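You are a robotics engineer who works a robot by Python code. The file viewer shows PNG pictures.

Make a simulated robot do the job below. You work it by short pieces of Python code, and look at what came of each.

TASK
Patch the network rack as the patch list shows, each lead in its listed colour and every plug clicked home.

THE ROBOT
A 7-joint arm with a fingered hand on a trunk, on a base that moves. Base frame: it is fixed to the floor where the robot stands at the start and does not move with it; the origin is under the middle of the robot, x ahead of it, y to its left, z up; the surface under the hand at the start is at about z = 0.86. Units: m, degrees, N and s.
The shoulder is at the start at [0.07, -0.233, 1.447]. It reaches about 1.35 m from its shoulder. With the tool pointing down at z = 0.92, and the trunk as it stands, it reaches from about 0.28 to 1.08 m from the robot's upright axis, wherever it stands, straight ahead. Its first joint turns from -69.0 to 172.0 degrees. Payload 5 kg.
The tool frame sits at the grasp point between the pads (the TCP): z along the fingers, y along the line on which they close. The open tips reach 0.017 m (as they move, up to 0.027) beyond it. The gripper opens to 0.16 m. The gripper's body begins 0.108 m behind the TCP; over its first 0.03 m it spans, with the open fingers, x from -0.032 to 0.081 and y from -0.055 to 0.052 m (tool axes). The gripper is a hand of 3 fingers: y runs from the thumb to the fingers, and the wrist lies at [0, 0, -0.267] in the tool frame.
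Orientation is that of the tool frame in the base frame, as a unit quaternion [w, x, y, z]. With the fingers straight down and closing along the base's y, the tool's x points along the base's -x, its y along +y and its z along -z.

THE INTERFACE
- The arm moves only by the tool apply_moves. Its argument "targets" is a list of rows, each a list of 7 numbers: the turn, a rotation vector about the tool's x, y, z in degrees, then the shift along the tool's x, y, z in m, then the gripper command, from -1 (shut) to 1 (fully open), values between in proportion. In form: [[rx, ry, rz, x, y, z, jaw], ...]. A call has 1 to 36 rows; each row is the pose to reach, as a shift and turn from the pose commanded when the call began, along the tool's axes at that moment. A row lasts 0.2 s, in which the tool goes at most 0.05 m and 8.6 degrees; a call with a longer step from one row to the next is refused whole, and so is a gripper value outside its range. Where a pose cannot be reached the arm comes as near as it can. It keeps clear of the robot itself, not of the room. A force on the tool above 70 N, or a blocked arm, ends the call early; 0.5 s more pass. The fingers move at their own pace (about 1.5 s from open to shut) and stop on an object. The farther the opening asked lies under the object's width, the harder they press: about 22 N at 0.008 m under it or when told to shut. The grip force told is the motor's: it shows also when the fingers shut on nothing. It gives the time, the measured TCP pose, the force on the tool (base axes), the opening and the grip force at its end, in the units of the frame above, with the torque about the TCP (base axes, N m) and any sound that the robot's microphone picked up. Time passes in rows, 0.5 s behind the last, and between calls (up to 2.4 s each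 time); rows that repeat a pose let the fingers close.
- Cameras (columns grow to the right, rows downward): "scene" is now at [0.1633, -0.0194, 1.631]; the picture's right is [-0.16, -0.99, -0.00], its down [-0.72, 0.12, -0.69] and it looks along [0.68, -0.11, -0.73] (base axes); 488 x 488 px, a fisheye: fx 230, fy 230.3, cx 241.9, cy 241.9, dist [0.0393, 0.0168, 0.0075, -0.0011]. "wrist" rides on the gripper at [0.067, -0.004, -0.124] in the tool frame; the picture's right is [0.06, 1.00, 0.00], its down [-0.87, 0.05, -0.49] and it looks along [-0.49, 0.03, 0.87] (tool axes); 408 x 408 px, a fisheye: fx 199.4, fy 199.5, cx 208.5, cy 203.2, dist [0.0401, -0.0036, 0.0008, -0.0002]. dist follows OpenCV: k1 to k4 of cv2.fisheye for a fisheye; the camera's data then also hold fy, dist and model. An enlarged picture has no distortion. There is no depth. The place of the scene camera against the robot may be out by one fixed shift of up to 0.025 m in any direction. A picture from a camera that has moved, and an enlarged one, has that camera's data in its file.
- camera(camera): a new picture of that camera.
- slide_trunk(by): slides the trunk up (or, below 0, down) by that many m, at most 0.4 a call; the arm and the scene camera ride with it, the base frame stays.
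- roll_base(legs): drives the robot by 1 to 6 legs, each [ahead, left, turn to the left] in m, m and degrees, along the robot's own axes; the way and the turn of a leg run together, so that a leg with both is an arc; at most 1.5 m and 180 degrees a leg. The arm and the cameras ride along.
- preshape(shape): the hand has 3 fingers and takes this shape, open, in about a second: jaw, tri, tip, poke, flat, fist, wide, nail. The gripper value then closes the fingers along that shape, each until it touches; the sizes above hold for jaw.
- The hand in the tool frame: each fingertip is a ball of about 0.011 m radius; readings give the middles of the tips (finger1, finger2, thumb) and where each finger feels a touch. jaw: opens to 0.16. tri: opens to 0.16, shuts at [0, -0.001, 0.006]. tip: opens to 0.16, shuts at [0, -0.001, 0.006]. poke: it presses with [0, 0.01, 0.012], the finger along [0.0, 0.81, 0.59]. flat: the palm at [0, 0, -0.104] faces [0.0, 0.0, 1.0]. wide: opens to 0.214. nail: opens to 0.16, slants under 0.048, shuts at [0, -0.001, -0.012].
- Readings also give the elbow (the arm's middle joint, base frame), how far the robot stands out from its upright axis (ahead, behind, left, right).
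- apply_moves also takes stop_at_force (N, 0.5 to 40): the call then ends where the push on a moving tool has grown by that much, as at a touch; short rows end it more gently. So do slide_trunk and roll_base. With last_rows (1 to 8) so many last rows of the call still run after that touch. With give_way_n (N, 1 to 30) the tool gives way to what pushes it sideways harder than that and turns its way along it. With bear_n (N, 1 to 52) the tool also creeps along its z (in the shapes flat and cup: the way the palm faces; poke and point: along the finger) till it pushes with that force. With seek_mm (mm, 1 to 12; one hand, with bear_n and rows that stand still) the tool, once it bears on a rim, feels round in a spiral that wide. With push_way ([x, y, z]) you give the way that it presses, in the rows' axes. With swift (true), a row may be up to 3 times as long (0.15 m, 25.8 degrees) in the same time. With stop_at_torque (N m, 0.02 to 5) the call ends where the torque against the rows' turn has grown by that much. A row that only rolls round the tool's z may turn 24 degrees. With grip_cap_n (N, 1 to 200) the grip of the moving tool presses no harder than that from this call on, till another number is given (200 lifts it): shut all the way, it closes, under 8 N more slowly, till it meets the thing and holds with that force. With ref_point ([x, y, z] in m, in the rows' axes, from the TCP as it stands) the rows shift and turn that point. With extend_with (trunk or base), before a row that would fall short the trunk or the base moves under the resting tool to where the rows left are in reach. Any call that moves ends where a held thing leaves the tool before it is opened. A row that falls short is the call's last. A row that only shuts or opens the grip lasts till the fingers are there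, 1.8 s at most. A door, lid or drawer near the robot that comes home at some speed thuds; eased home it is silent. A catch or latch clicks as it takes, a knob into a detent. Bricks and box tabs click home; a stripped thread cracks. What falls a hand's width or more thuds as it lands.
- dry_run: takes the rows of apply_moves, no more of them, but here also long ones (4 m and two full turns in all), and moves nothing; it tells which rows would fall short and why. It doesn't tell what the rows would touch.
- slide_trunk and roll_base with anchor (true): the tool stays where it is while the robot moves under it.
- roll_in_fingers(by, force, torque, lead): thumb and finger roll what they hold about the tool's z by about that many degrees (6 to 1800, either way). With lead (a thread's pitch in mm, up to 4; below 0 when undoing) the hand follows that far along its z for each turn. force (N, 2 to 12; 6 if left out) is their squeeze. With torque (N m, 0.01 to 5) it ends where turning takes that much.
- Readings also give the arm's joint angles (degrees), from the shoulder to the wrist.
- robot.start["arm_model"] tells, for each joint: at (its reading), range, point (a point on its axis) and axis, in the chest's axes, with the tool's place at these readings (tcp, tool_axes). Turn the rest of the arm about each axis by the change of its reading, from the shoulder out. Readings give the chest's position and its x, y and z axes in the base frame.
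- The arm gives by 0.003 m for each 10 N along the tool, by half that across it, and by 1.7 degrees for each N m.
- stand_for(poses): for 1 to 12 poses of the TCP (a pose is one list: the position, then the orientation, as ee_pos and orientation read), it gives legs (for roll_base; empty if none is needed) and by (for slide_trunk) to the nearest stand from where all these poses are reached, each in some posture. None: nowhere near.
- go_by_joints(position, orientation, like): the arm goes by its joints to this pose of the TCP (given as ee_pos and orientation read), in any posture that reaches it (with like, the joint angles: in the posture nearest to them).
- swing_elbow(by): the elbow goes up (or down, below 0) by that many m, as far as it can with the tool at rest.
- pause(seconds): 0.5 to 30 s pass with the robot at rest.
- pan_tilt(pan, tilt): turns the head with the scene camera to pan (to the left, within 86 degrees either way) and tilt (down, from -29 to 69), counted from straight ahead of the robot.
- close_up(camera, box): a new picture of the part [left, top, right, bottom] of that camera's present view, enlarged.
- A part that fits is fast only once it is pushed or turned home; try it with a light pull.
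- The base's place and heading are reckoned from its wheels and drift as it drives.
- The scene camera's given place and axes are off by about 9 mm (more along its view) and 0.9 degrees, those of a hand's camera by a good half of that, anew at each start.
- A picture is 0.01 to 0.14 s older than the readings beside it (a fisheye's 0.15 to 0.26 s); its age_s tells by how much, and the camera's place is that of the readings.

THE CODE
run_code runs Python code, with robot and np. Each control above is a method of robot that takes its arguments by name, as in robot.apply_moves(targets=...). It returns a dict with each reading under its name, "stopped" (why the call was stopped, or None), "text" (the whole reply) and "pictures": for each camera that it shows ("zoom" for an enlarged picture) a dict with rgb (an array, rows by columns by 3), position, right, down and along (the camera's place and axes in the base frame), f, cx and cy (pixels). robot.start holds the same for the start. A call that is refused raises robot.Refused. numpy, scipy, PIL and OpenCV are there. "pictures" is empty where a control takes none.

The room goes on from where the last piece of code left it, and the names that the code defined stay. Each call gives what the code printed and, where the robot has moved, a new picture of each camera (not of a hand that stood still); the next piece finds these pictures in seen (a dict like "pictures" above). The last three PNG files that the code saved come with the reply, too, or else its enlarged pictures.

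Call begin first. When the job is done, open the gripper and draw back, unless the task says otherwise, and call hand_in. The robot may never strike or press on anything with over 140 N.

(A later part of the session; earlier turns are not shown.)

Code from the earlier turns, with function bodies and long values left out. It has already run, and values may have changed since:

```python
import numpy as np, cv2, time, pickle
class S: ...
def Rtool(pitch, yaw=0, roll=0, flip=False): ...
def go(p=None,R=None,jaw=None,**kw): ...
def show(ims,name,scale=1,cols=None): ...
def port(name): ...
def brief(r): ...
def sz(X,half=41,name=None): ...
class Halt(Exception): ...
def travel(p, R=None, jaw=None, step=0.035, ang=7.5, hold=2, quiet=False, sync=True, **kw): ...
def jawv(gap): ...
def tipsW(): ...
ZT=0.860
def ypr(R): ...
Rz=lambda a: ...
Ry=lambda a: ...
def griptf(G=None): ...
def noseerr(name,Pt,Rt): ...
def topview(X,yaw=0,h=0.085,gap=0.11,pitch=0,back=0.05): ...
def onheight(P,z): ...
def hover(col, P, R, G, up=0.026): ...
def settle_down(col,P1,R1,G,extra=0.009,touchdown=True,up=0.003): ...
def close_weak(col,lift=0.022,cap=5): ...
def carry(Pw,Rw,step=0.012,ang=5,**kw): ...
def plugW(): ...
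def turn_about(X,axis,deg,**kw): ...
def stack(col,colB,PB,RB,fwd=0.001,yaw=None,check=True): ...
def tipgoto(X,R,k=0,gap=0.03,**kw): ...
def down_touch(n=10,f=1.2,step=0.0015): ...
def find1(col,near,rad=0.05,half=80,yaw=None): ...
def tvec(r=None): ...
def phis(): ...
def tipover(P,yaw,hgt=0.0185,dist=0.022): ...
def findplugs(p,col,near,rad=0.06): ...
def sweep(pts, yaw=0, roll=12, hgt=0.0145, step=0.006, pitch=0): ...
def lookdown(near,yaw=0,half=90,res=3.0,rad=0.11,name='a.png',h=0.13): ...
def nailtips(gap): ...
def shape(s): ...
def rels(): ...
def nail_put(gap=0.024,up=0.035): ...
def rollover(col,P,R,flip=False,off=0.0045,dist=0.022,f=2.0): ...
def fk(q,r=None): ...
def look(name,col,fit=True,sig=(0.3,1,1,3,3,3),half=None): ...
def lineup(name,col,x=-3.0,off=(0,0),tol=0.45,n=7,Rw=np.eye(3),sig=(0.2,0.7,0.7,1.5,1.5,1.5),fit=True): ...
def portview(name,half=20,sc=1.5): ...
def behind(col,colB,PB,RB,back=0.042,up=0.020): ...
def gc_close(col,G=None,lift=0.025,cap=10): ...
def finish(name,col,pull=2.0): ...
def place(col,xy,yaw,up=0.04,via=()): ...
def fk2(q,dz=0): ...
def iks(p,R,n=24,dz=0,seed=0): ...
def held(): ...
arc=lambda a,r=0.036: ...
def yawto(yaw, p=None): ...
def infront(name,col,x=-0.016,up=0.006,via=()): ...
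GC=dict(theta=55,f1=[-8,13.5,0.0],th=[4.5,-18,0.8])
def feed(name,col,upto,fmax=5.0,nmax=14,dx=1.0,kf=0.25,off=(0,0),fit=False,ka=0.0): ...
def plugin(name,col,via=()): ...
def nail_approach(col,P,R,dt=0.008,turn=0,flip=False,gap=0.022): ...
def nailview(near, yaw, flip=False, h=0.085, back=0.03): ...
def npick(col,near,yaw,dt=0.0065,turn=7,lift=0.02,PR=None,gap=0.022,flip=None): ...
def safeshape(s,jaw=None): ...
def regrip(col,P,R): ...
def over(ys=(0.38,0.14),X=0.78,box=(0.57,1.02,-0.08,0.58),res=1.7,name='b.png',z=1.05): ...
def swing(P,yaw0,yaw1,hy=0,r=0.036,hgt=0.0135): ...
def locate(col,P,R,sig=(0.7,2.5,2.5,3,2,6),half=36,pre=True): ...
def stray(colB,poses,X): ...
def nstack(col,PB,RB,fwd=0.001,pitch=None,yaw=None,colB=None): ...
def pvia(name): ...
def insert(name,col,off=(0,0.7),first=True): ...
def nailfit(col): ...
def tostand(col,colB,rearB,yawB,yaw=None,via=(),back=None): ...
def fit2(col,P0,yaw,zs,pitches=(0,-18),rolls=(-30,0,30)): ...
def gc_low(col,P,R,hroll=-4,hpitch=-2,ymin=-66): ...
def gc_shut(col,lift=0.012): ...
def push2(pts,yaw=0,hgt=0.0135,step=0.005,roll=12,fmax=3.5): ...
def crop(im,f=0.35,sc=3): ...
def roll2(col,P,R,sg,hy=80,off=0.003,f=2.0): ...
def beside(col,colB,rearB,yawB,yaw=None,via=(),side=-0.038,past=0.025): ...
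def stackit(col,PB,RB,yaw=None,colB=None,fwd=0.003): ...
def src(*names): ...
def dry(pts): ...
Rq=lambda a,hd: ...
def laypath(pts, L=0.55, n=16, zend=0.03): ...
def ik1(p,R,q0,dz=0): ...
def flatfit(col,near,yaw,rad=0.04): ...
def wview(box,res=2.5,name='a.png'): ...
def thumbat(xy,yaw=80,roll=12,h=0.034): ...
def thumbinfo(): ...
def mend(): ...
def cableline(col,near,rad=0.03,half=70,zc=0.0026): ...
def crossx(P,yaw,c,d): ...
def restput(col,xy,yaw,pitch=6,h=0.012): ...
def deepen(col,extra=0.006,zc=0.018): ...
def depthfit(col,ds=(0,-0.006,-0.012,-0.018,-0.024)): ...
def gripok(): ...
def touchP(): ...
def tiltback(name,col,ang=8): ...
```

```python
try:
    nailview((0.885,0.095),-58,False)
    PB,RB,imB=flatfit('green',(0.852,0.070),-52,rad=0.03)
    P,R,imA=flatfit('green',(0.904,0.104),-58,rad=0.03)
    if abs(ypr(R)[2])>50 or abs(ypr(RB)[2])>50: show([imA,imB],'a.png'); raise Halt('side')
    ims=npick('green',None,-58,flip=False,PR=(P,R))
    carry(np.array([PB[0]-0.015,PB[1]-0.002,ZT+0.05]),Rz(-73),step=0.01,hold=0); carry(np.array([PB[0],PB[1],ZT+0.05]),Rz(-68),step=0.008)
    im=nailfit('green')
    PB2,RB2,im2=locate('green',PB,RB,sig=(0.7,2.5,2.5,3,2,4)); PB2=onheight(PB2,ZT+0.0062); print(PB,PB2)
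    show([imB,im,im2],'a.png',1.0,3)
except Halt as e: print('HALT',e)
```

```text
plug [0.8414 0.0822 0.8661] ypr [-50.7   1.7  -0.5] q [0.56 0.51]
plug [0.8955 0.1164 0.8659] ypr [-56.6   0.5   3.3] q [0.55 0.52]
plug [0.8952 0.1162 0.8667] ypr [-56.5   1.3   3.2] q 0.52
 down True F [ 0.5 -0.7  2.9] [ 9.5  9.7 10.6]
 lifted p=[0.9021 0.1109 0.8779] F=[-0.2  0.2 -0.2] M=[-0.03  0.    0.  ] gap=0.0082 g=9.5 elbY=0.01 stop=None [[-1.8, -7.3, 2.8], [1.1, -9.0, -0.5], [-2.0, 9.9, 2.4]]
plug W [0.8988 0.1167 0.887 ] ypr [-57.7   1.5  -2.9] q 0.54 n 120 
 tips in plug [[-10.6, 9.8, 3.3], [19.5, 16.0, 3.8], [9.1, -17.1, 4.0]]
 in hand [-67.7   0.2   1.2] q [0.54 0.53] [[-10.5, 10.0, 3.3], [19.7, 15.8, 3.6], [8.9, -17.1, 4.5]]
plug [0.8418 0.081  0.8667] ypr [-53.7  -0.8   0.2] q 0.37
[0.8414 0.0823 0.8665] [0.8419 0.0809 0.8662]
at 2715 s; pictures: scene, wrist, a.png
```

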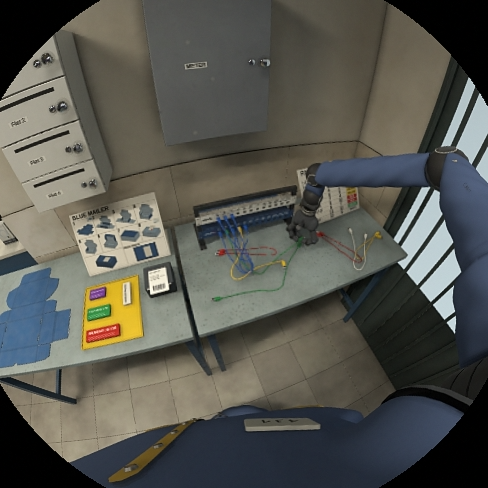

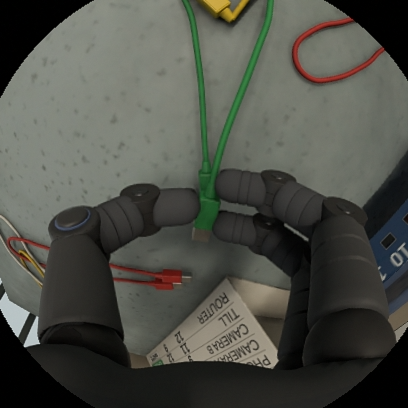

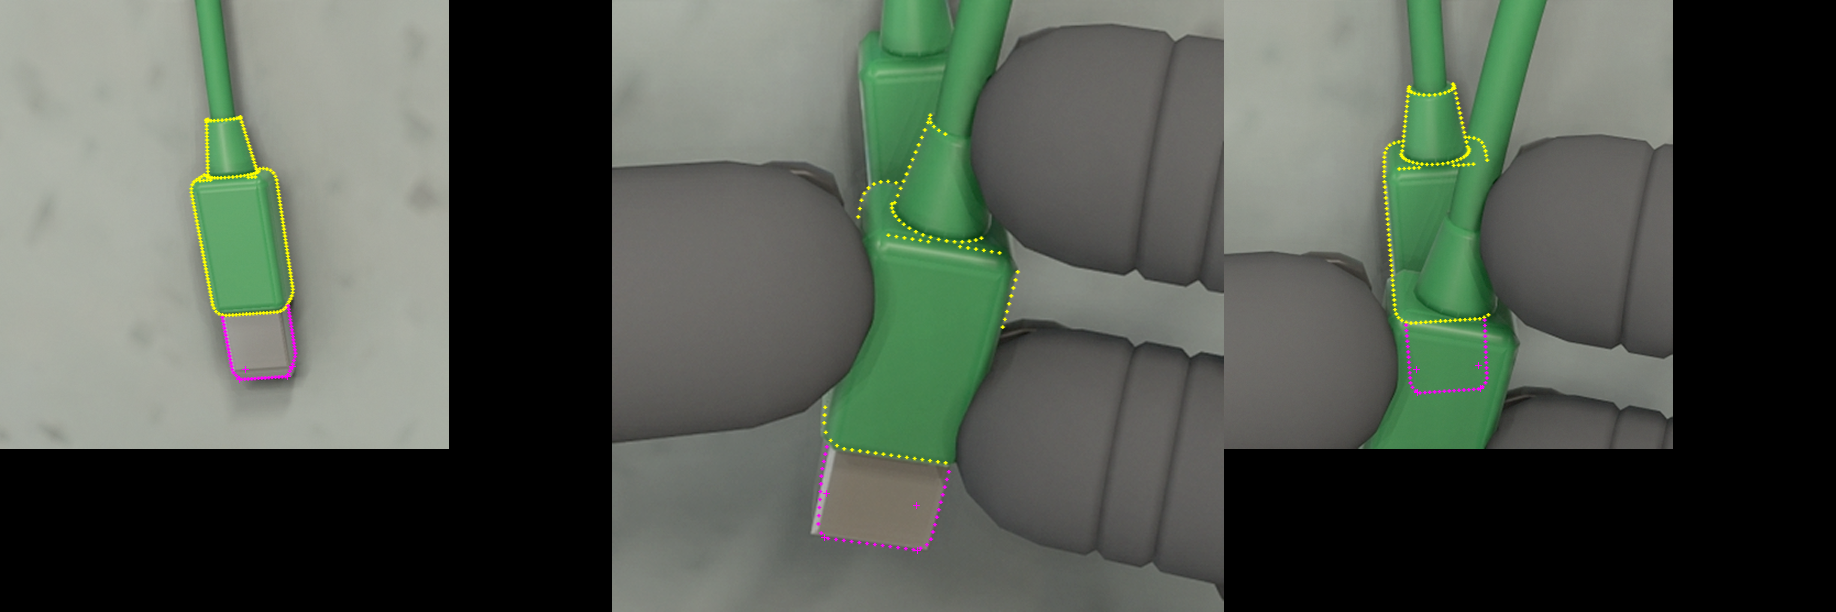

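```python
try:
    P,R,ims=nstack('green',PB2,Rz(-53.5),fwd=0.002,yaw=-68,pitch=0); show(ims,'a.png',1.2,3)
except Halt as e: print('HALT',e)
```

```text
down True F [-0.4 -0.3  3.4] plug [-0.1 -0.7  0.5]
plug [0.8457 0.0847 0.8759] ypr [-72.7  -0.4  -2. ] q 0.22
plug [0.8474 0.0868 0.8767] ypr [-80.9  -5.1   0.7] q 0.44
 on top [ 2.3  6.5 -1.3]
at 2722 s; pictures: scene, wrist, a.png
```

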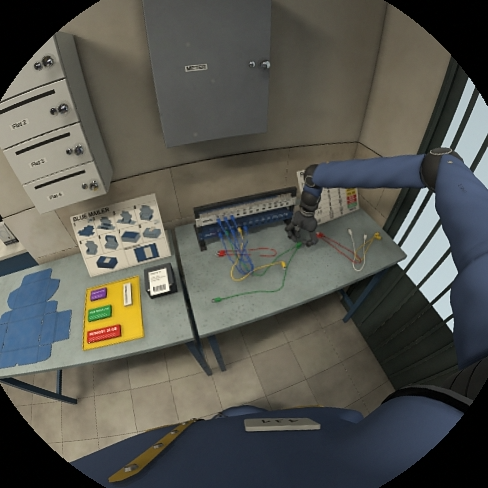

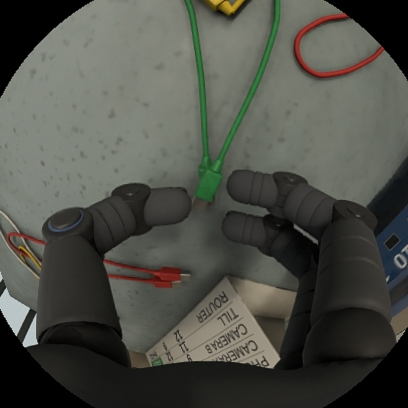

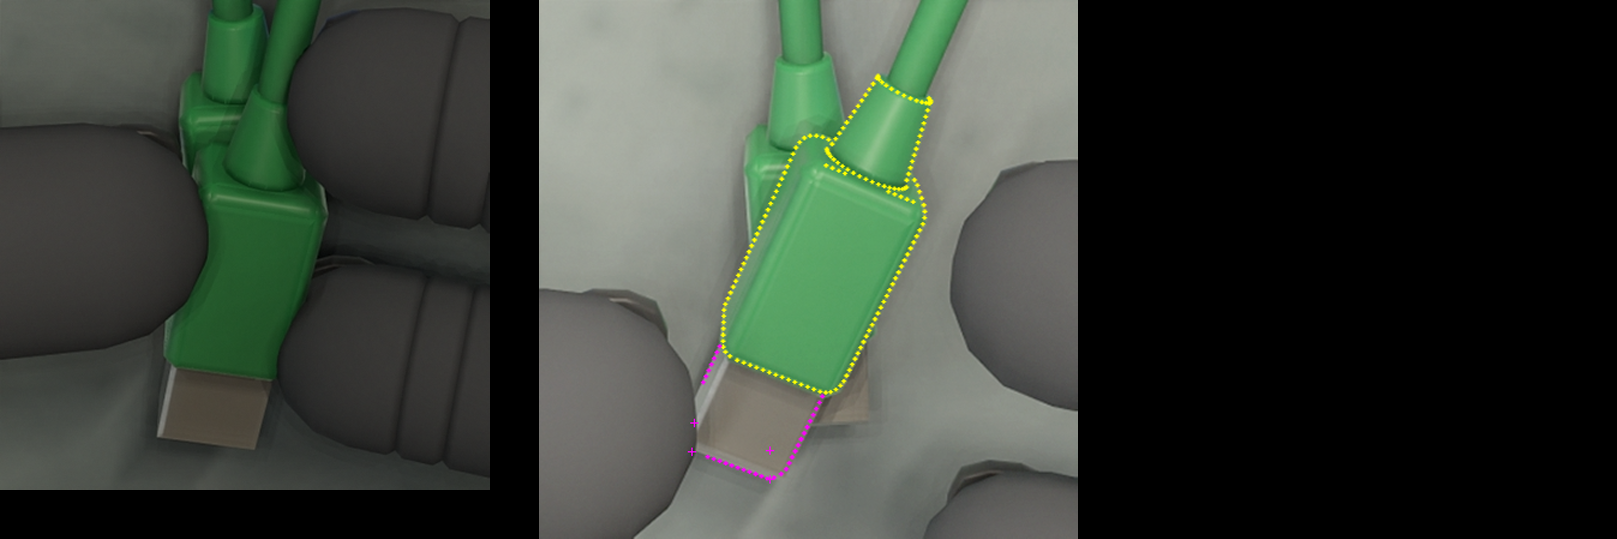

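```python
code='''
def regrip(col,P,R):
    safeshape('tip',jawv(0.05)); yaw=ypr(R)[0]; gp,gR,gap=griptf(GC)
    yawto(max(yaw+10,-50)); travel(S.p,Rtool(0,yaw=max(yaw+10,-50)),quiet=True,hold=0)
    if yaw<-62: travel(P+Rz(-60)@gp+[0,0,0.075],Rz(-60)@gR,jaw=jawv(0.04),quiet=True,hold=0)
    P1,R1,im=hover(col,P,R,GC)
    if abs(P1[2]-P[2])>0.004: show([im],'a.png'); raise Halt('plug not on the stand?')
    im2=settle_down(col,P1,R1,GC,touchdown=False); return [im,im2]
'''
open('h72.py','w').write(code); exec(code)
try:
    ims=regrip('green',P,R); show(ims,'a.png',1.2,3)
except Halt as e: print('HALT',e)
```

```text
plug [0.8454 0.0886 0.8781] ypr [-80.7  -3.9   4.8] q 0.48
 hover shift [ 0.  -1.  -0.5]
 tips [[-7.4, 17.3, 5.4], [5.7, -25.0, 3.9]] mend [-0.9  1.6 -4.3] F [-0.1  0.  -0.2] [] q 0.53
plug W [0.8466 0.0869 0.8787] ypr [-82.2  -4.9   3.7] q 0.54 n 167 
 tips in plug [[-8.7, 18.6, 1.7], [13.0, 12.5, 22.4], [5.0, -23.6, 0.5]]
 F [ 0.3  0.1 -0.5] []
at 2737 s; pictures: scene, wrist
```

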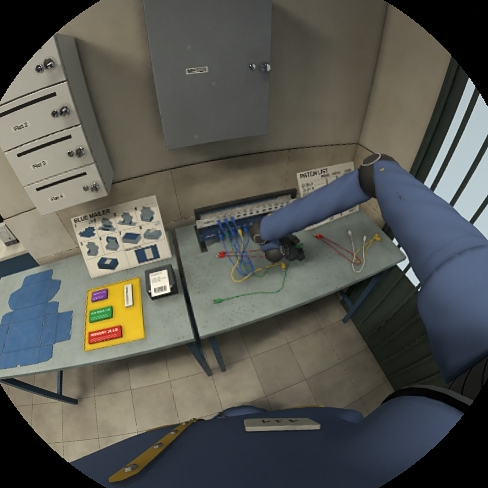

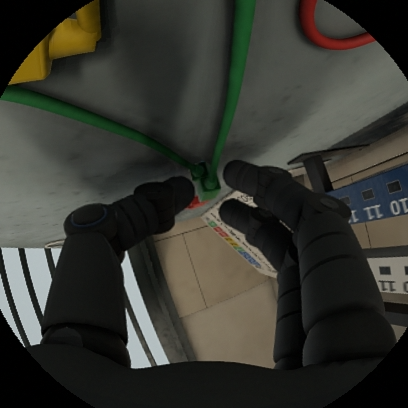

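```python
code='''
def insert(name,col,off=(0,0.7),first=True):
    ims=[]
    if first:
        lineup(name,col,x=-4,off=off,tol=2.0,n=2)
        if not gripok(): return 'grip',[S.im]
        go(jaw=jawv(0.001),hold=1,grip_cap_n=15,quiet=True)
    for tr in range(3):
        lineup(name,col,x=-3.0,off=off,tol=0.7,n=4); ims=[S.im]
        res=feed(name,col,upto=5.0,fmax=5.5,off=off,fit=True,ka=0.15); e=noseerr(name,S.Pt,S.Rt)
        if e[0]>=3.3 and np.abs(ypr(S.R@S.Rt)[:2]).max()<5: break
        if e[0]>1.5 and res=='force':
            res=feed(name,col,upto=5.0,fmax=7.5,off=off,fit=True,ka=0.15,nmax=3); e=noseerr(name,S.Pt,S.Rt)
            if e[0]>=3.3 and np.abs(ypr(S.R@S.Rt)[:2]).max()<5: break
        ims.append(S.im); go(S.cp+[-0.0045-max(e[0],0)/1000,0,0],hold=2,step=0.003,quiet=True)
        if not held(): return 'lost',ims
    else: return 'stuck',ims
    if res!='snap': res=feed(name,col,upto=15.5,fmax=16,off=off,fit=True,ka=0.15,nmax=14,dx=1.4)
    if res=='force' and tipsW()[1,0]>port(name)[0]-0.0155 and noseerr(name,S.Pt,S.Rt)[0]>9 and held():
        tiltback(name,col,6); res=feed(name,col,upto=15.5,fmax=17,off=off,fit=True,ka=0.15,nmax=8,dx=1.2)
    ims.append(S.im)
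    if res!='snap': return res,ims
    ok=finish(name,col); ims.append(S.im); return ('done' if ok else 'no hold'),ims
def plugin(name,col,via=None):
    ims=gc_close(col)[1:]; res='grip'
    if gripok():
        infront(name,col,via=(pvia(name) if name[0]=='P' else ()) if via is None else via); res,i2=insert(name,col); ims+=i2
    print(res)
    if res=='done': travel([0.87,port(name)[1]-0.04,max(1.05,port(name)[2]+0.09)],Rtool(10),jaw=jawv(0.06),quiet=True)
    show(ims,'a.png',0.6,4); return res
_show0=globals().get('_show0',show)
def show(ims,name,scale=1,cols=None):
    if not ims: return
    w=max((i['rgb'] if isinstance(i,dict) else np.array(i)).shape[1] for i in ims); c=min(cols or len(ims),len(ims))
    _show0(ims,name,min(scale,1900/(w*c)),c)
'''
open('h73.py','w').write(code); exec(code)
try:
    res=plugin('P4','green')
except Halt as e: print('HALT',e)
```

```text
before [[-8.7, 18.6, 1.7], [13.0, 12.5, 22.4], [5.0, -23.6, 0.5]]
 shut p=[0.841  0.0878 0.8885] F=[-0.1  0.2  0.3] M=[-0.02  0.01 -0.02] gap=0.0026 g=7.8 elbY=0.07 stop=None [[-5.1, -7.0, 1.1], [6.3, -3.3, 11.9], [2.7, 8.4, 3.4]]
plug W [0.8479 0.0873 0.8792] ypr [-77.4  -2.7  -0.2] q 0.52 n 66 
 tips in plug [[-6.7, 12.6, -0.2], [12.3, -2.6, 18.9], [2.2, -16.5, 3.0]]
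 lifted p=[0.8411 0.0891 0.9129] F=[-0.1  0.2 -0.3] M=[ 0.   -0.01  0.  ] gap=0.0018 g=9.3 elbY=0.07 stop=None [[-4.3, -7.7, 1.6], [5.2, -4.5, 11.9], [3.2, 9.1, 2.9]]
plug W [0.8481 0.0884 0.9035] ypr [-77.2  -2.5  -9.1] q 0.57 n 82 
 tips in plug [[-6.9, 12.5, 1.9], [10.2, -7.4, 19.4], [1.8, -16.9, 0.6]]
 front [-16.7  -0.4   1. ] [-0.4 -0.4 -0.5] p=[0.9447 0.3181 1.0232] F=[ 0.1  0.1 -0.2] M=[-0.03  0.    0.01] gap=0.0011 g=10.0 elbY=-0.08 stop=None [[-3.7, -6.8, 1.4], [5.7, -6.4, 9.7], [3.4, 7.9, 2.6]] q 0.58
  line [-16.8  -0.4   1. ] [-0.4 -0.4 -0.5] F [ 0.1  0.1 -0.2] reg 17 q 0.57
  line [-7.8 -0.8 -0.1] [-1.7  0.2 -0.3] F [ 0.2  0.1 -0.3] reg 13 q 0.59
  line [-3.2 -0.3  0.8]
  line [-3.4 -0.2 -0.2] [-1.5  1.8 -1.2] F [-0.3  0.2  0. ] reg 15 q 0.50
  line [-3.2 -0.   0.5] [-1.3  1.  -0.8] F [-0.1  0.  -0.4] reg 15 q 0.53
  feed mm/N -2.0/-0.3 -2.1/0.5 -0.5/0.5 0.6/0.7 1.2/1.4 2.3/2.6 2.9/3.5 3.0/3.5 4.8/3.6 5.4/3.3 -> deep nose [ 5.4 -0.2  0.5] [-0.4  0.7 -1.3] F [-3.3 -0.7  0.9] []
  feed mm/N 6.3/4.9 6.7/5.9 7.5/7.6 8.2/8.8 8.8/11.1 11.0/11.3 13.1/10.1 -> snap nose [13.1  0.3  0.6] [ 0.4 -0.1 -3.9] F [-10.1  -0.4  -0.7] ['heard: snap']
 pull 2.3 N nose [12.3 -0.2  0.7] after 4 steps []
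plug [0.9752 0.3257 1.0146] ypr [ 1.2  0.8 -1.2] q 0.51
 seated rear [-24.8  -0.9   0.6] [-0.3  0.1 -0.2]
done
at 2774 s; pictures: scene, wrist, a.png
```

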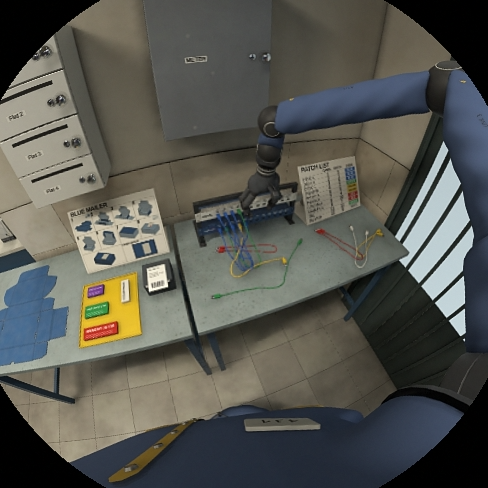

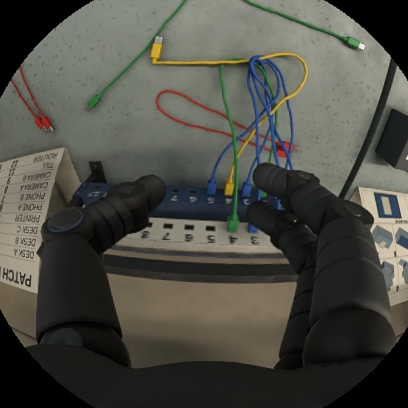

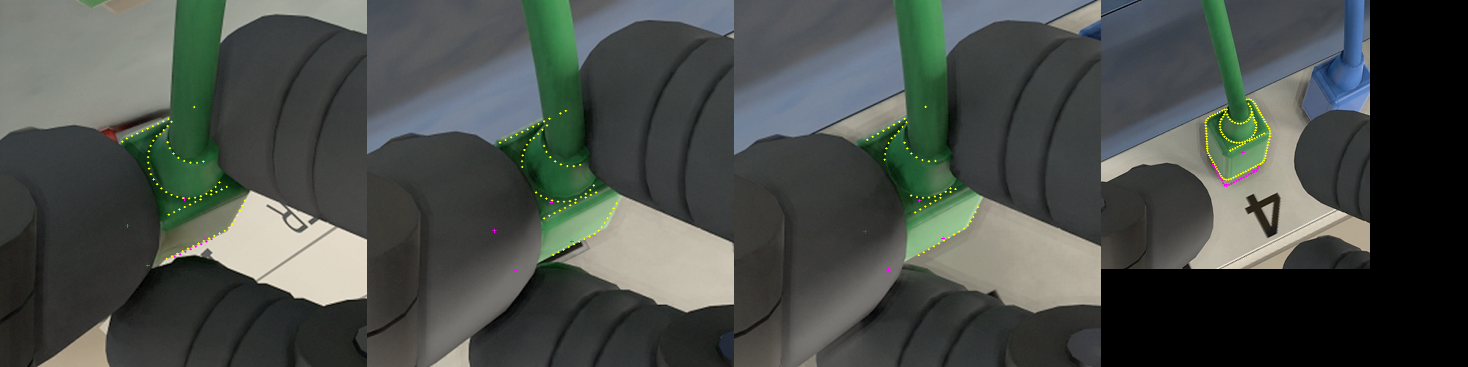

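```python
im=over(ys=(0.36,0.12,-0.14),X=0.78,box=(0.57,1.02,-0.46,0.58),res=1.8,z=1.12)
```

```text
at 2780 s; pictures: scene, wrist, b.png
```

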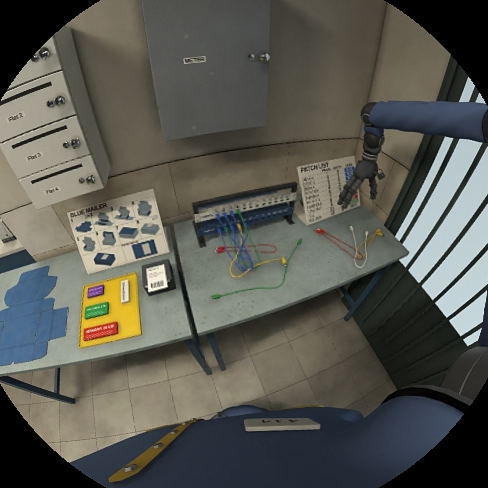

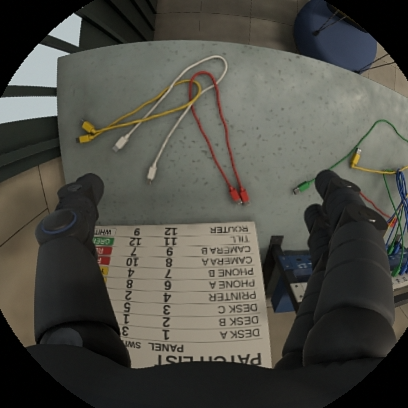

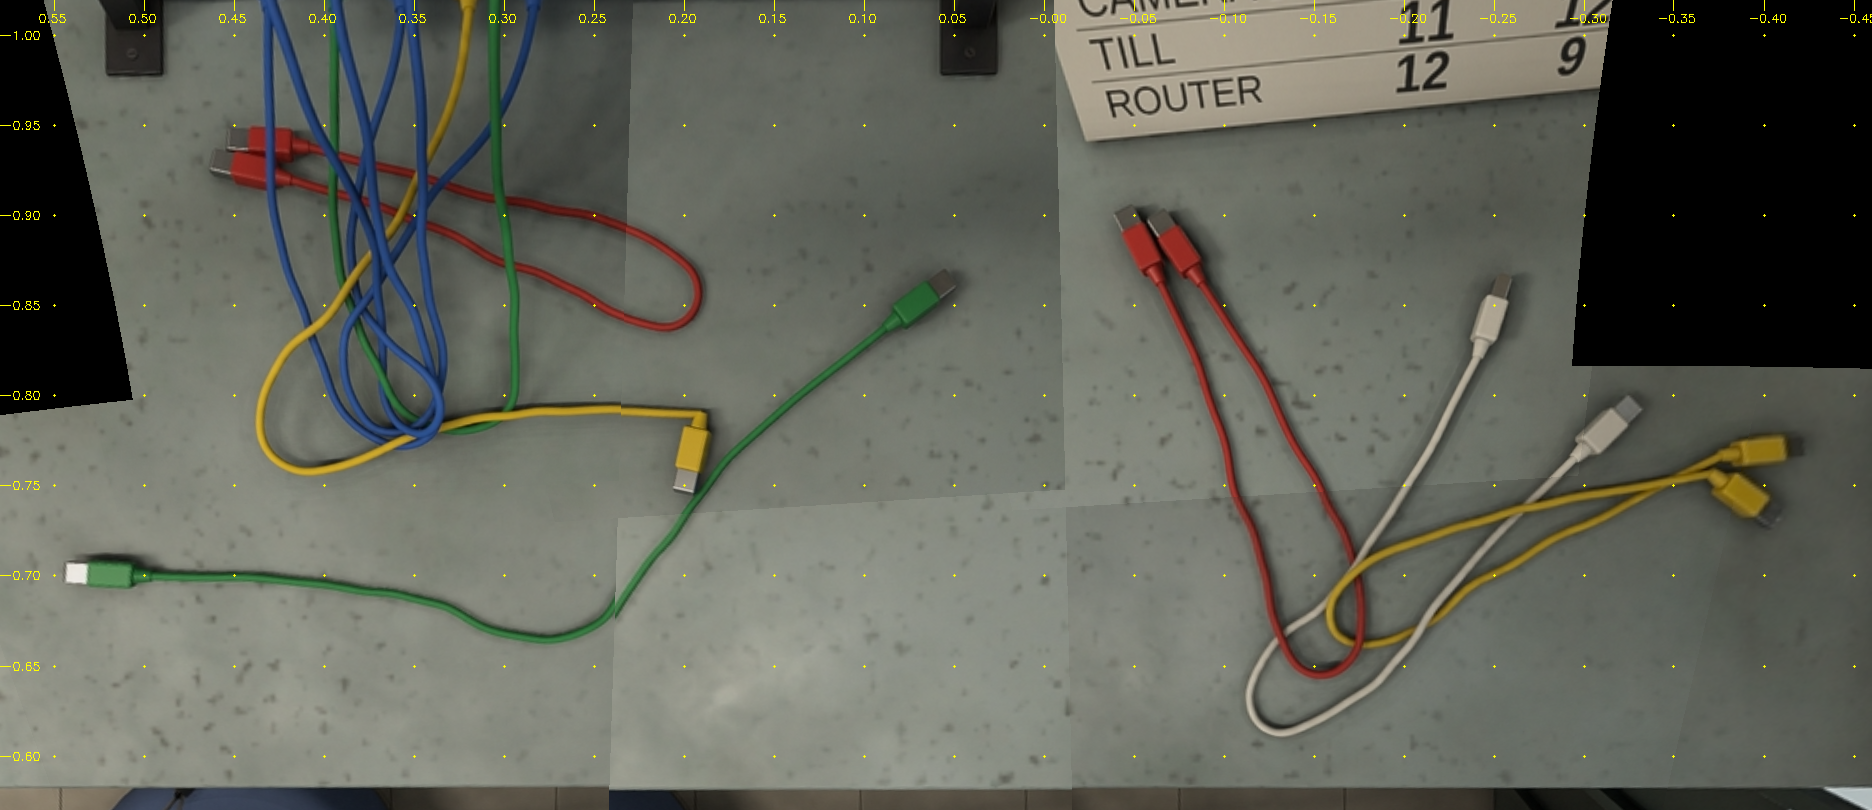

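```python
try:
    ims=npick('green',(0.851,0.071),-54,flip=False)
    P,R,im=place('green',(0.635,0.015),-98,up=0.022,via=[(0.77,0.03,ZT+0.03,-70),(0.70,0.012,ZT+0.03,-85)])
    push2([(0.862,0.218),(0.875,0.17),(0.895,0.12),(0.905,0.085)],yaw=80,hgt=0.0138)
    over(ys=(0.30,0.10),X=0.78,box=(0.57,1.0,-0.12,0.58),res=2.3,z=1.12)
except Halt as e: print('HALT',e)
```

```text
plug [0.8435 0.0833 0.866 ] ypr [-53.7   0.4   1.2] q [0.56 0.55]
plug [0.844  0.082  0.8662] ypr [-53.5   1.2   1. ] q 0.52
 down True F [-0.9  0.7  4.7] [10.9 10.8 12. ]
 lifted p=[0.8473 0.077  0.876 ] F=[-0.4 -0.1 -0. ] M=[ 0.   -0.01  0.02] gap=0.0091 g=10.5 elbY=-0.04 stop=None [[-1.2, -8.5, 1.0], [2.0, -9.3, -0.3], [-1.2, 8.2, 2.5]]
plug W [0.8438 0.0824 0.8841] ypr [-53.8   1.1  -2.1] q 0.51 n 124 
 tips in plug [[-10.9, 11.1, 3.8], [19.4, 15.4, 4.4], [8.4, -16.2, 5.4]]
plug [0.6375 0.0146 0.8664] ypr [-98.5   0.5   0.4] q 0.59
 push [ 0.5 -0.3  0.6] [0.9078 0.0862 0.8746] [-0.6  0.8  2.1] None
at 2849 s; pictures: scene, wrist, b.png
```

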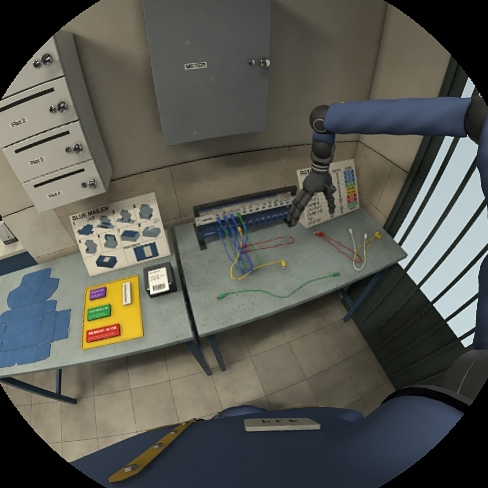

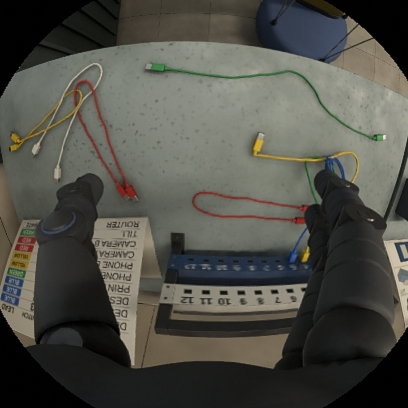

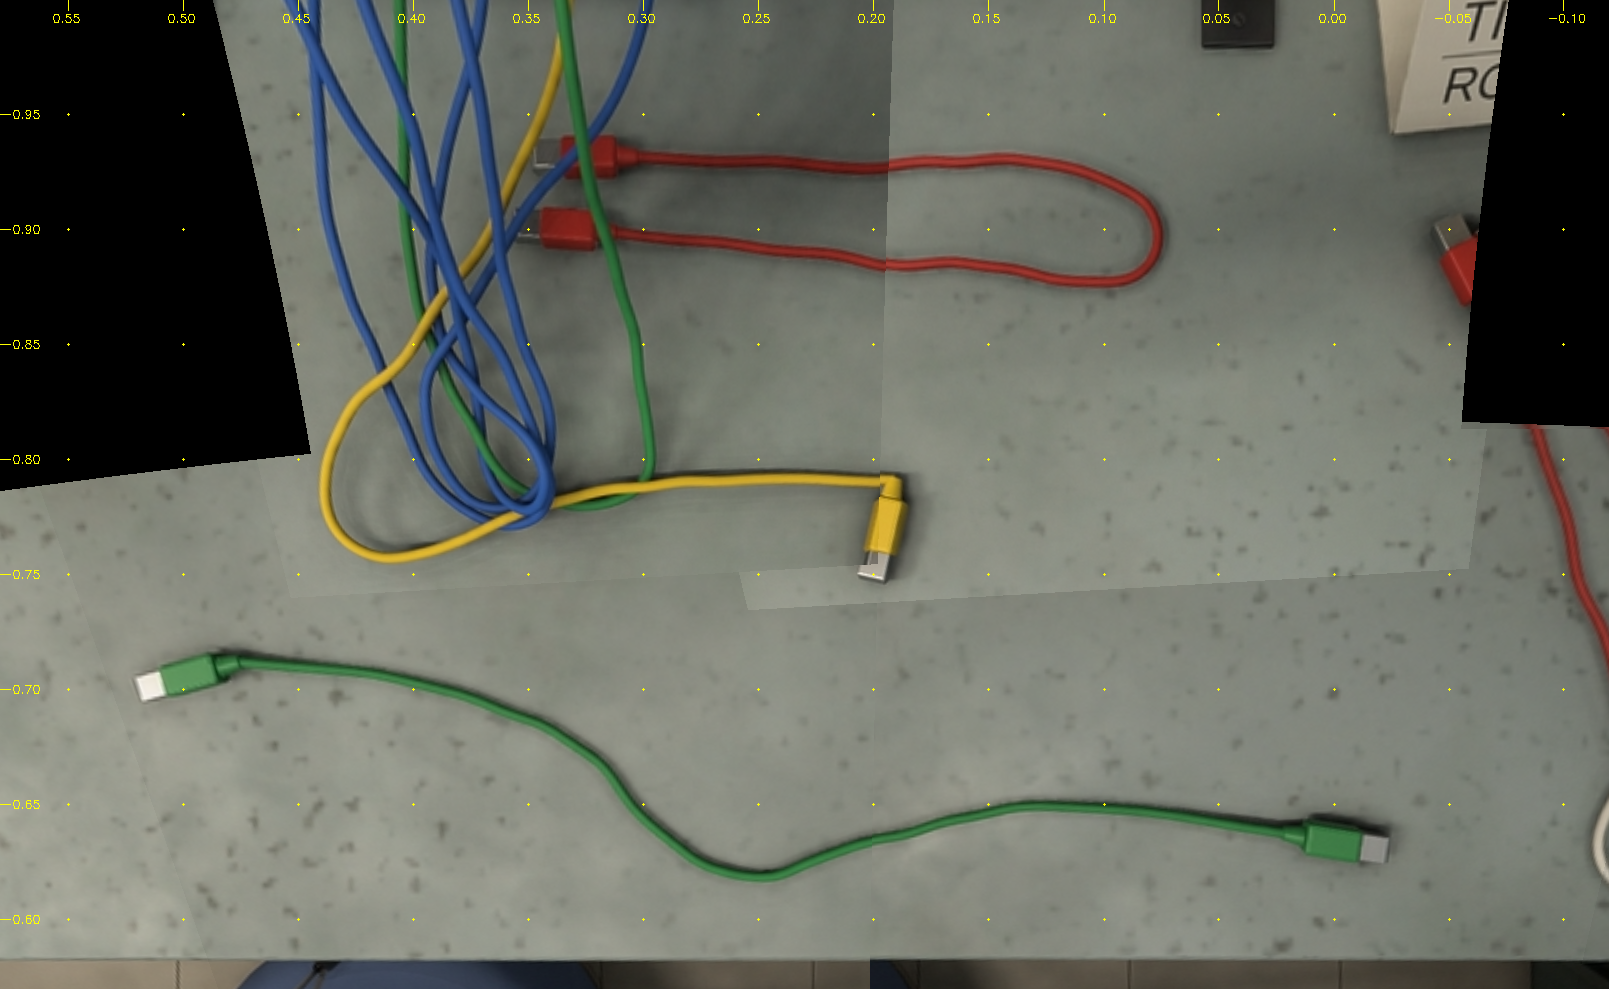

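```python
try:
    c=swing(np.array([0.782,0.193,ZT]),172,268,hy=80)
    im=lookdown((0.76,0.2),rad=0.1)
except Halt as e: print('HALT',e)
```

```text
at 2864 s; pictures: scene, wrist, a.png
```

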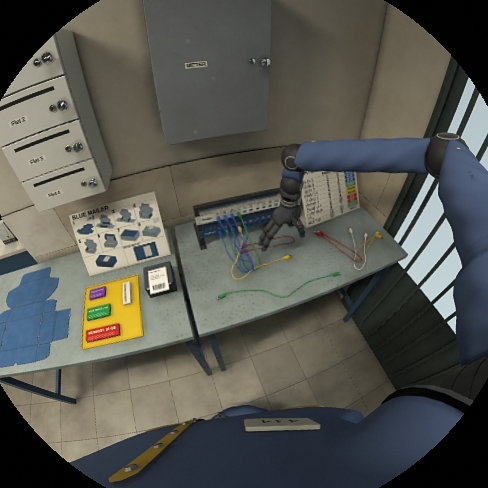

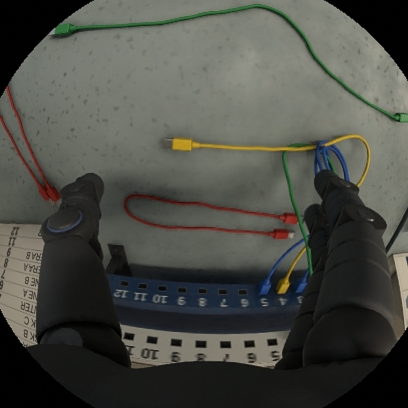

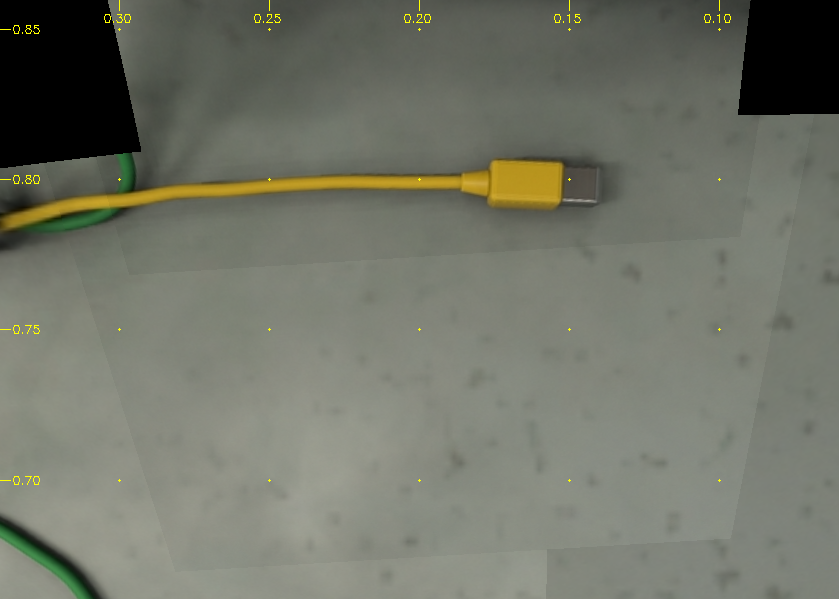

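```python
try:
    ims=npick('yellow',(0.799,0.165),-91,flip=False)
    P,R,im=place('yellow',(0.705,0.135),-102,up=0.022,via=[(0.73,0.15,ZT+0.03,-100),(0.68,0.11,ZT+0.03,-106)]); Y1P=(P,R)
    nailview((0.87,-0.08),25,False,h=0.13); im2=wview((0.60,0.93,-0.30,0.02),res=3.2,name='b.png'); show([im],'a.png')
except Halt as e: print('HALT',e)
```

```text
plug [0.7991 0.1785 0.8664] ypr [-92.1   0.7   1.2] q [0.7  0.63]
plug [0.7995 0.1784 0.8671] ypr [-92.    0.5  -0.6] q 0.66
 down True F [-1.2 -0.8  7. ] [ 9.2 10.1 11.3]
 lifted p=[0.8001 0.1704 0.8753] F=[-0.2  0.5 -0. ] M=[-0.02  0.03 -0.01] gap=0.0081 g=9.9 elbY=-0.04 stop=None [[0.3, -6.8, 1.9], [1.0, -9.3, -1.0], [-2.3, 9.3, 2.3]]
plug W [0.8002 0.1785 0.8856] ypr [-91.9   3.9  -0.4] q 0.61 n 112 
 tips in plug [[-8.1, 10.5, 1.6], [21.3, 16.3, 2.9], [9.7, -16.3, 4.4]]
plug [0.7143 0.1388 0.8672] ypr [-120.2    3.3   -2.2] q 0.62
at 2901 s; pictures: scene, wrist, b.png, a.png
```

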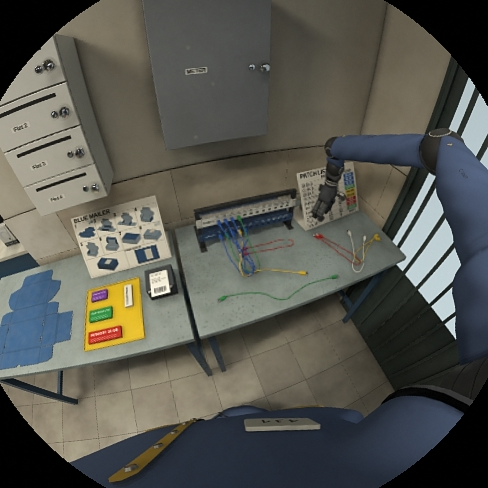

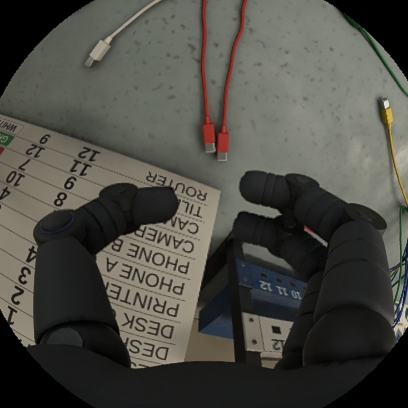

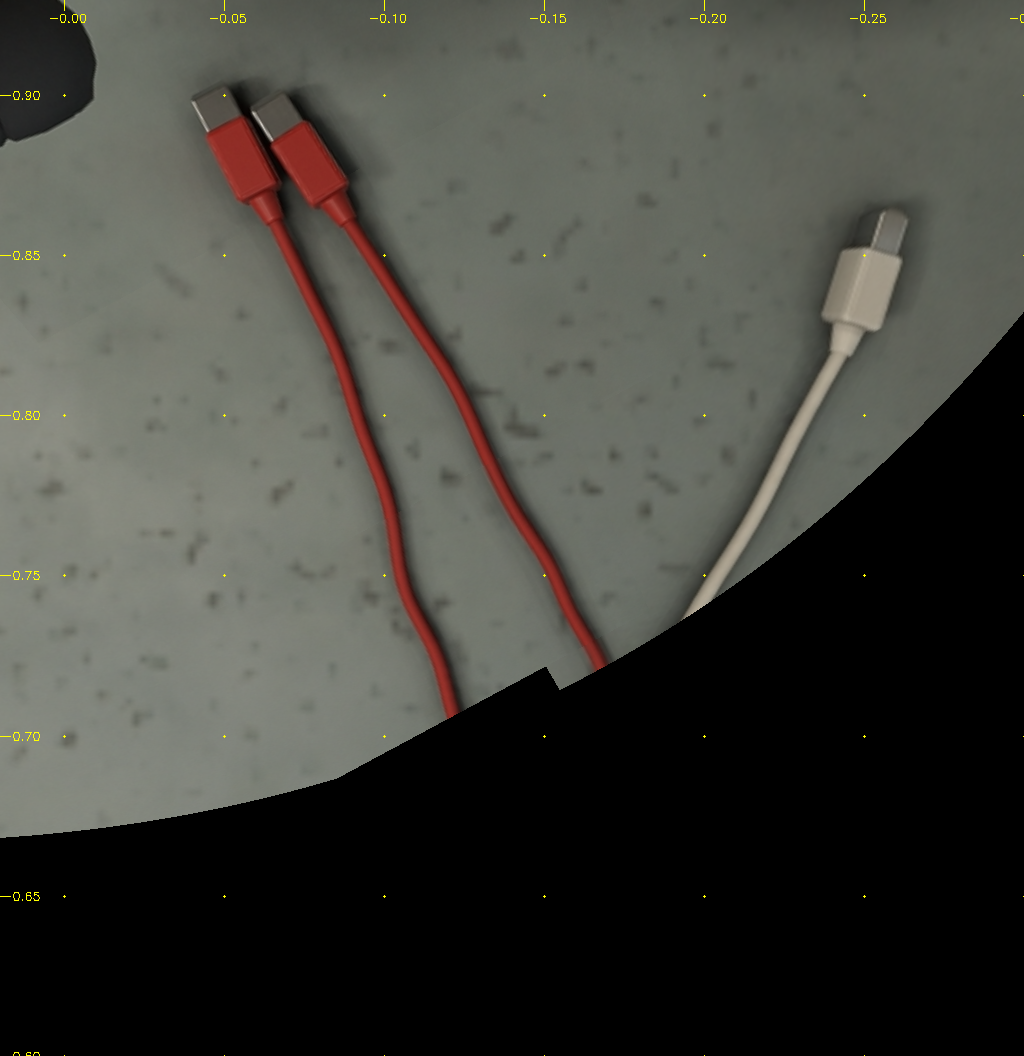

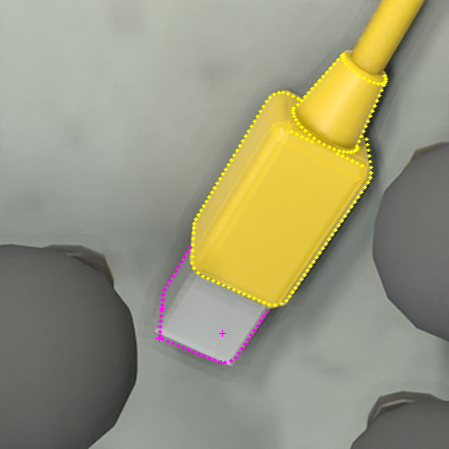

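```python
try:
    push2([(0.835,-0.094),(0.848,-0.071),(0.853,-0.052),(0.856,-0.029),(0.838,0.002)],yaw=80,hgt=0.0138)
    over(ys=(-0.05,-0.19),X=0.77,box=(0.58,0.95,-0.46,0.12),res=3.0,z=1.04)
except Halt as e: print('HALT',e)
```

```text
push [-0.1  1.3  1.9] [0.8363 0.0011 0.8704] [-0.1  0.3  0.4] None
at 2923 s; pictures: scene, wrist, b.png
```

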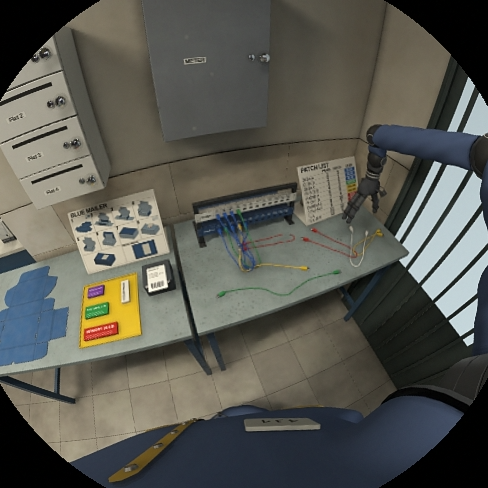

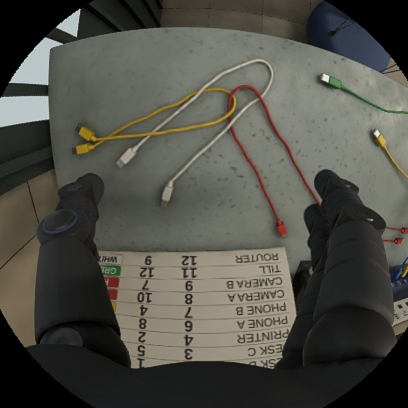

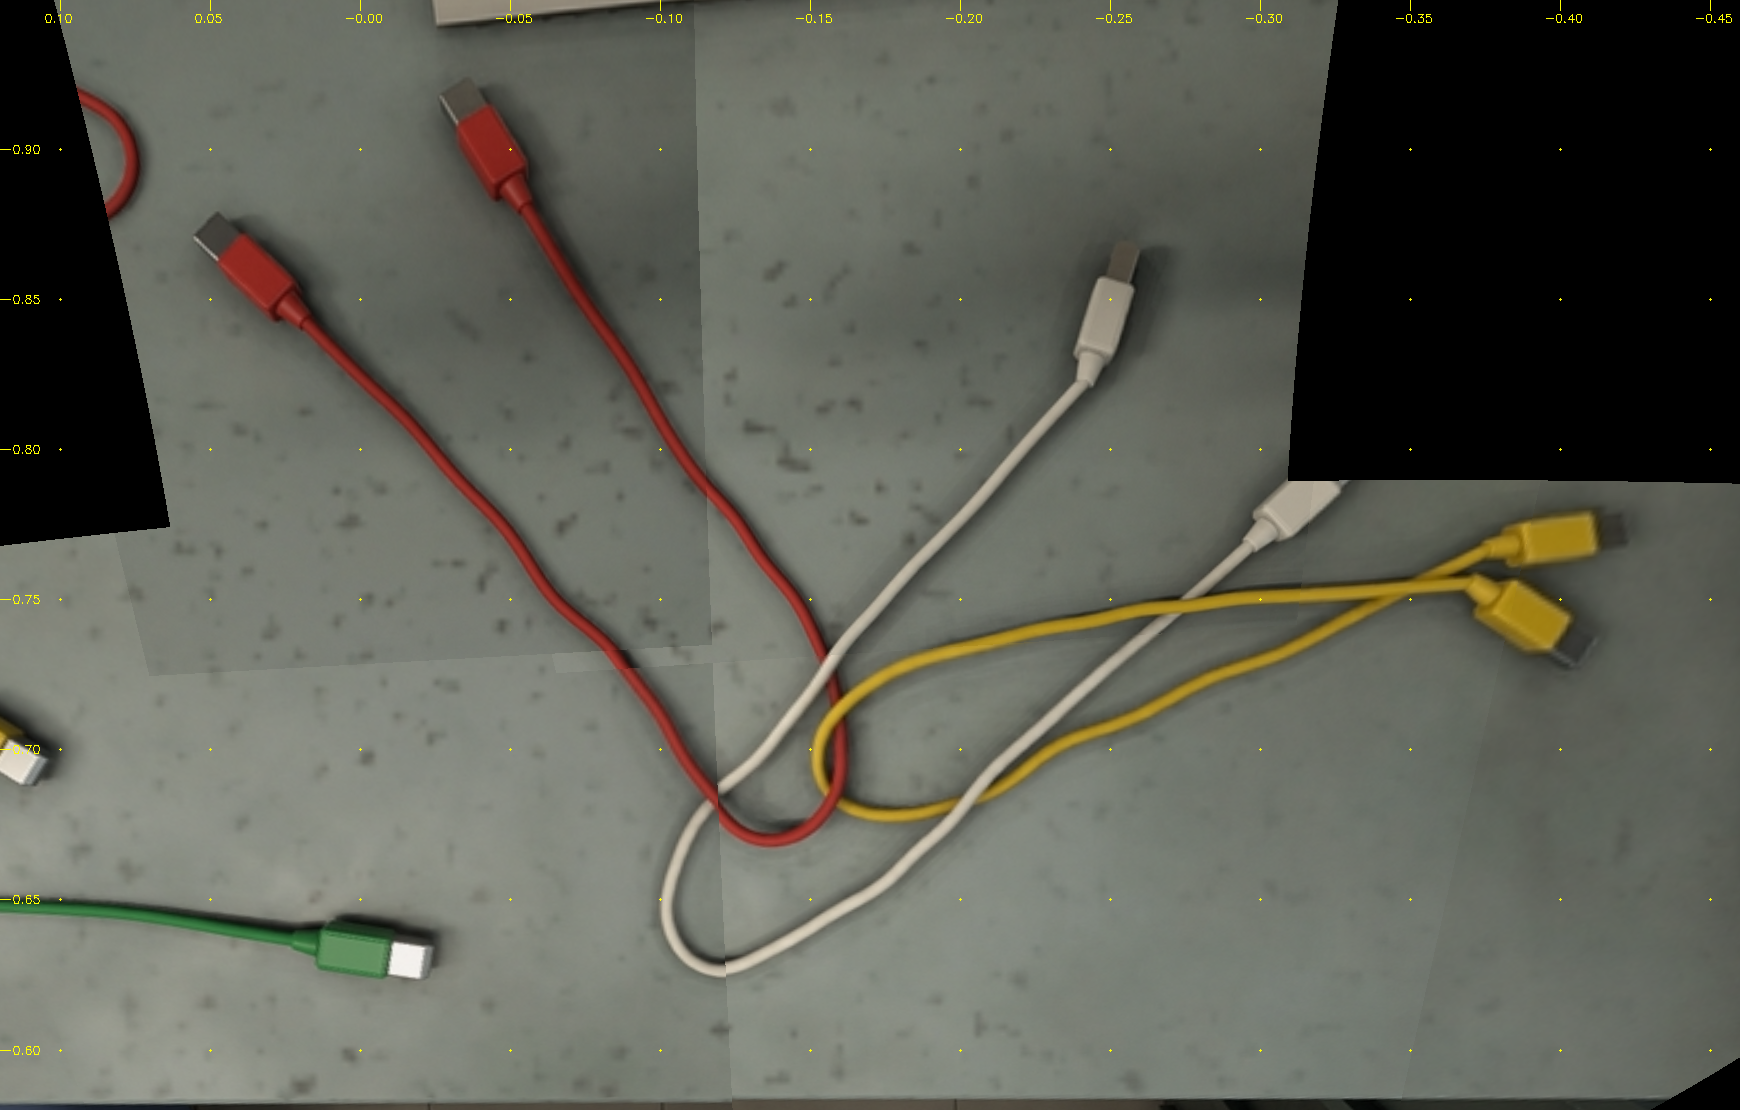

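```python
Rq=lambda a,hd,yaw: Rz(hd)@Ry(-a)@Rz(-hd)@Rtool(0,yaw=yaw)
try:
    ims=npick('red',(0.858,0.034),45,flip=False); ims=[]
    carry(np.array([0.78,0.0,1.02]),Rz(35),step=0.015,hold=0); carry(np.array([0.70,-0.05,1.15]),Rz(20),step=0.015,hold=0)
    for p in ([0.66,-0.08,1.25],[0.64,-0.10,1.32],[0.63,-0.11,1.38]):
        r=travel(p,Rq(20,-20,22),quiet=True,hold=2,step=0.012); print(brief(r),held()); ims+=[sz([0.70,-0.17,0.92],42)]
except Halt as e: print('HALT',e)
show(ims,'a.png',1.2,3)
```

```text
plug [0.8476 0.0247 0.8657] ypr [46.1  0.9  1.3] q [0.65 0.61]
plug [0.8483 0.0247 0.8673] ypr [46.4  2.5  1.6] q 0.64
 down True F [0.9 0.8 4. ] [10.4 10.4 11.4]
 lifted p=[0.8527 0.0296 0.8767] F=[-0.5  0.  -0.2] M=[ 0.02 -0.03  0.  ] gap=0.0078 g=10.3 elbY=-0.04 stop=None [[-0.1, -7.5, 2.7], [1.6, -7.8, 0.7], [-1.9, 9.7, 1.4]]
plug W [0.8477 0.0244 0.8864] ypr [46.1  3.6  0.1] q 0.59 n 114 
 tips in plug [[-9.7, 10.7, 2.0], [20.8, 15.2, 4.0], [8.6, -16.1, 4.4]]
p=[ 0.6578 -0.0804  1.2522] F=[-0.3  0.1 -0.5] M=[0.   0.02 0.  ] gap=0.0073 g=9.7 elbY=-0.18 stop=None True
p=[ 0.6386 -0.0975  1.3188] F=[ 0.1  0.1 -0.3] M=[-0.03 -0.02 -0.02] gap=0.0073 g=10.3 elbY=-0.17 stop=None True
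p=[ 0.6305 -0.1122  1.3815] F=[ 0.3 -0.4 -0.3] M=[-0.   -0.02 -0.02] gap=0.0073 g=10.1 elbY=-0.16 stop=None True
at 2963 s; pictures: scene, wrist, a.png
```

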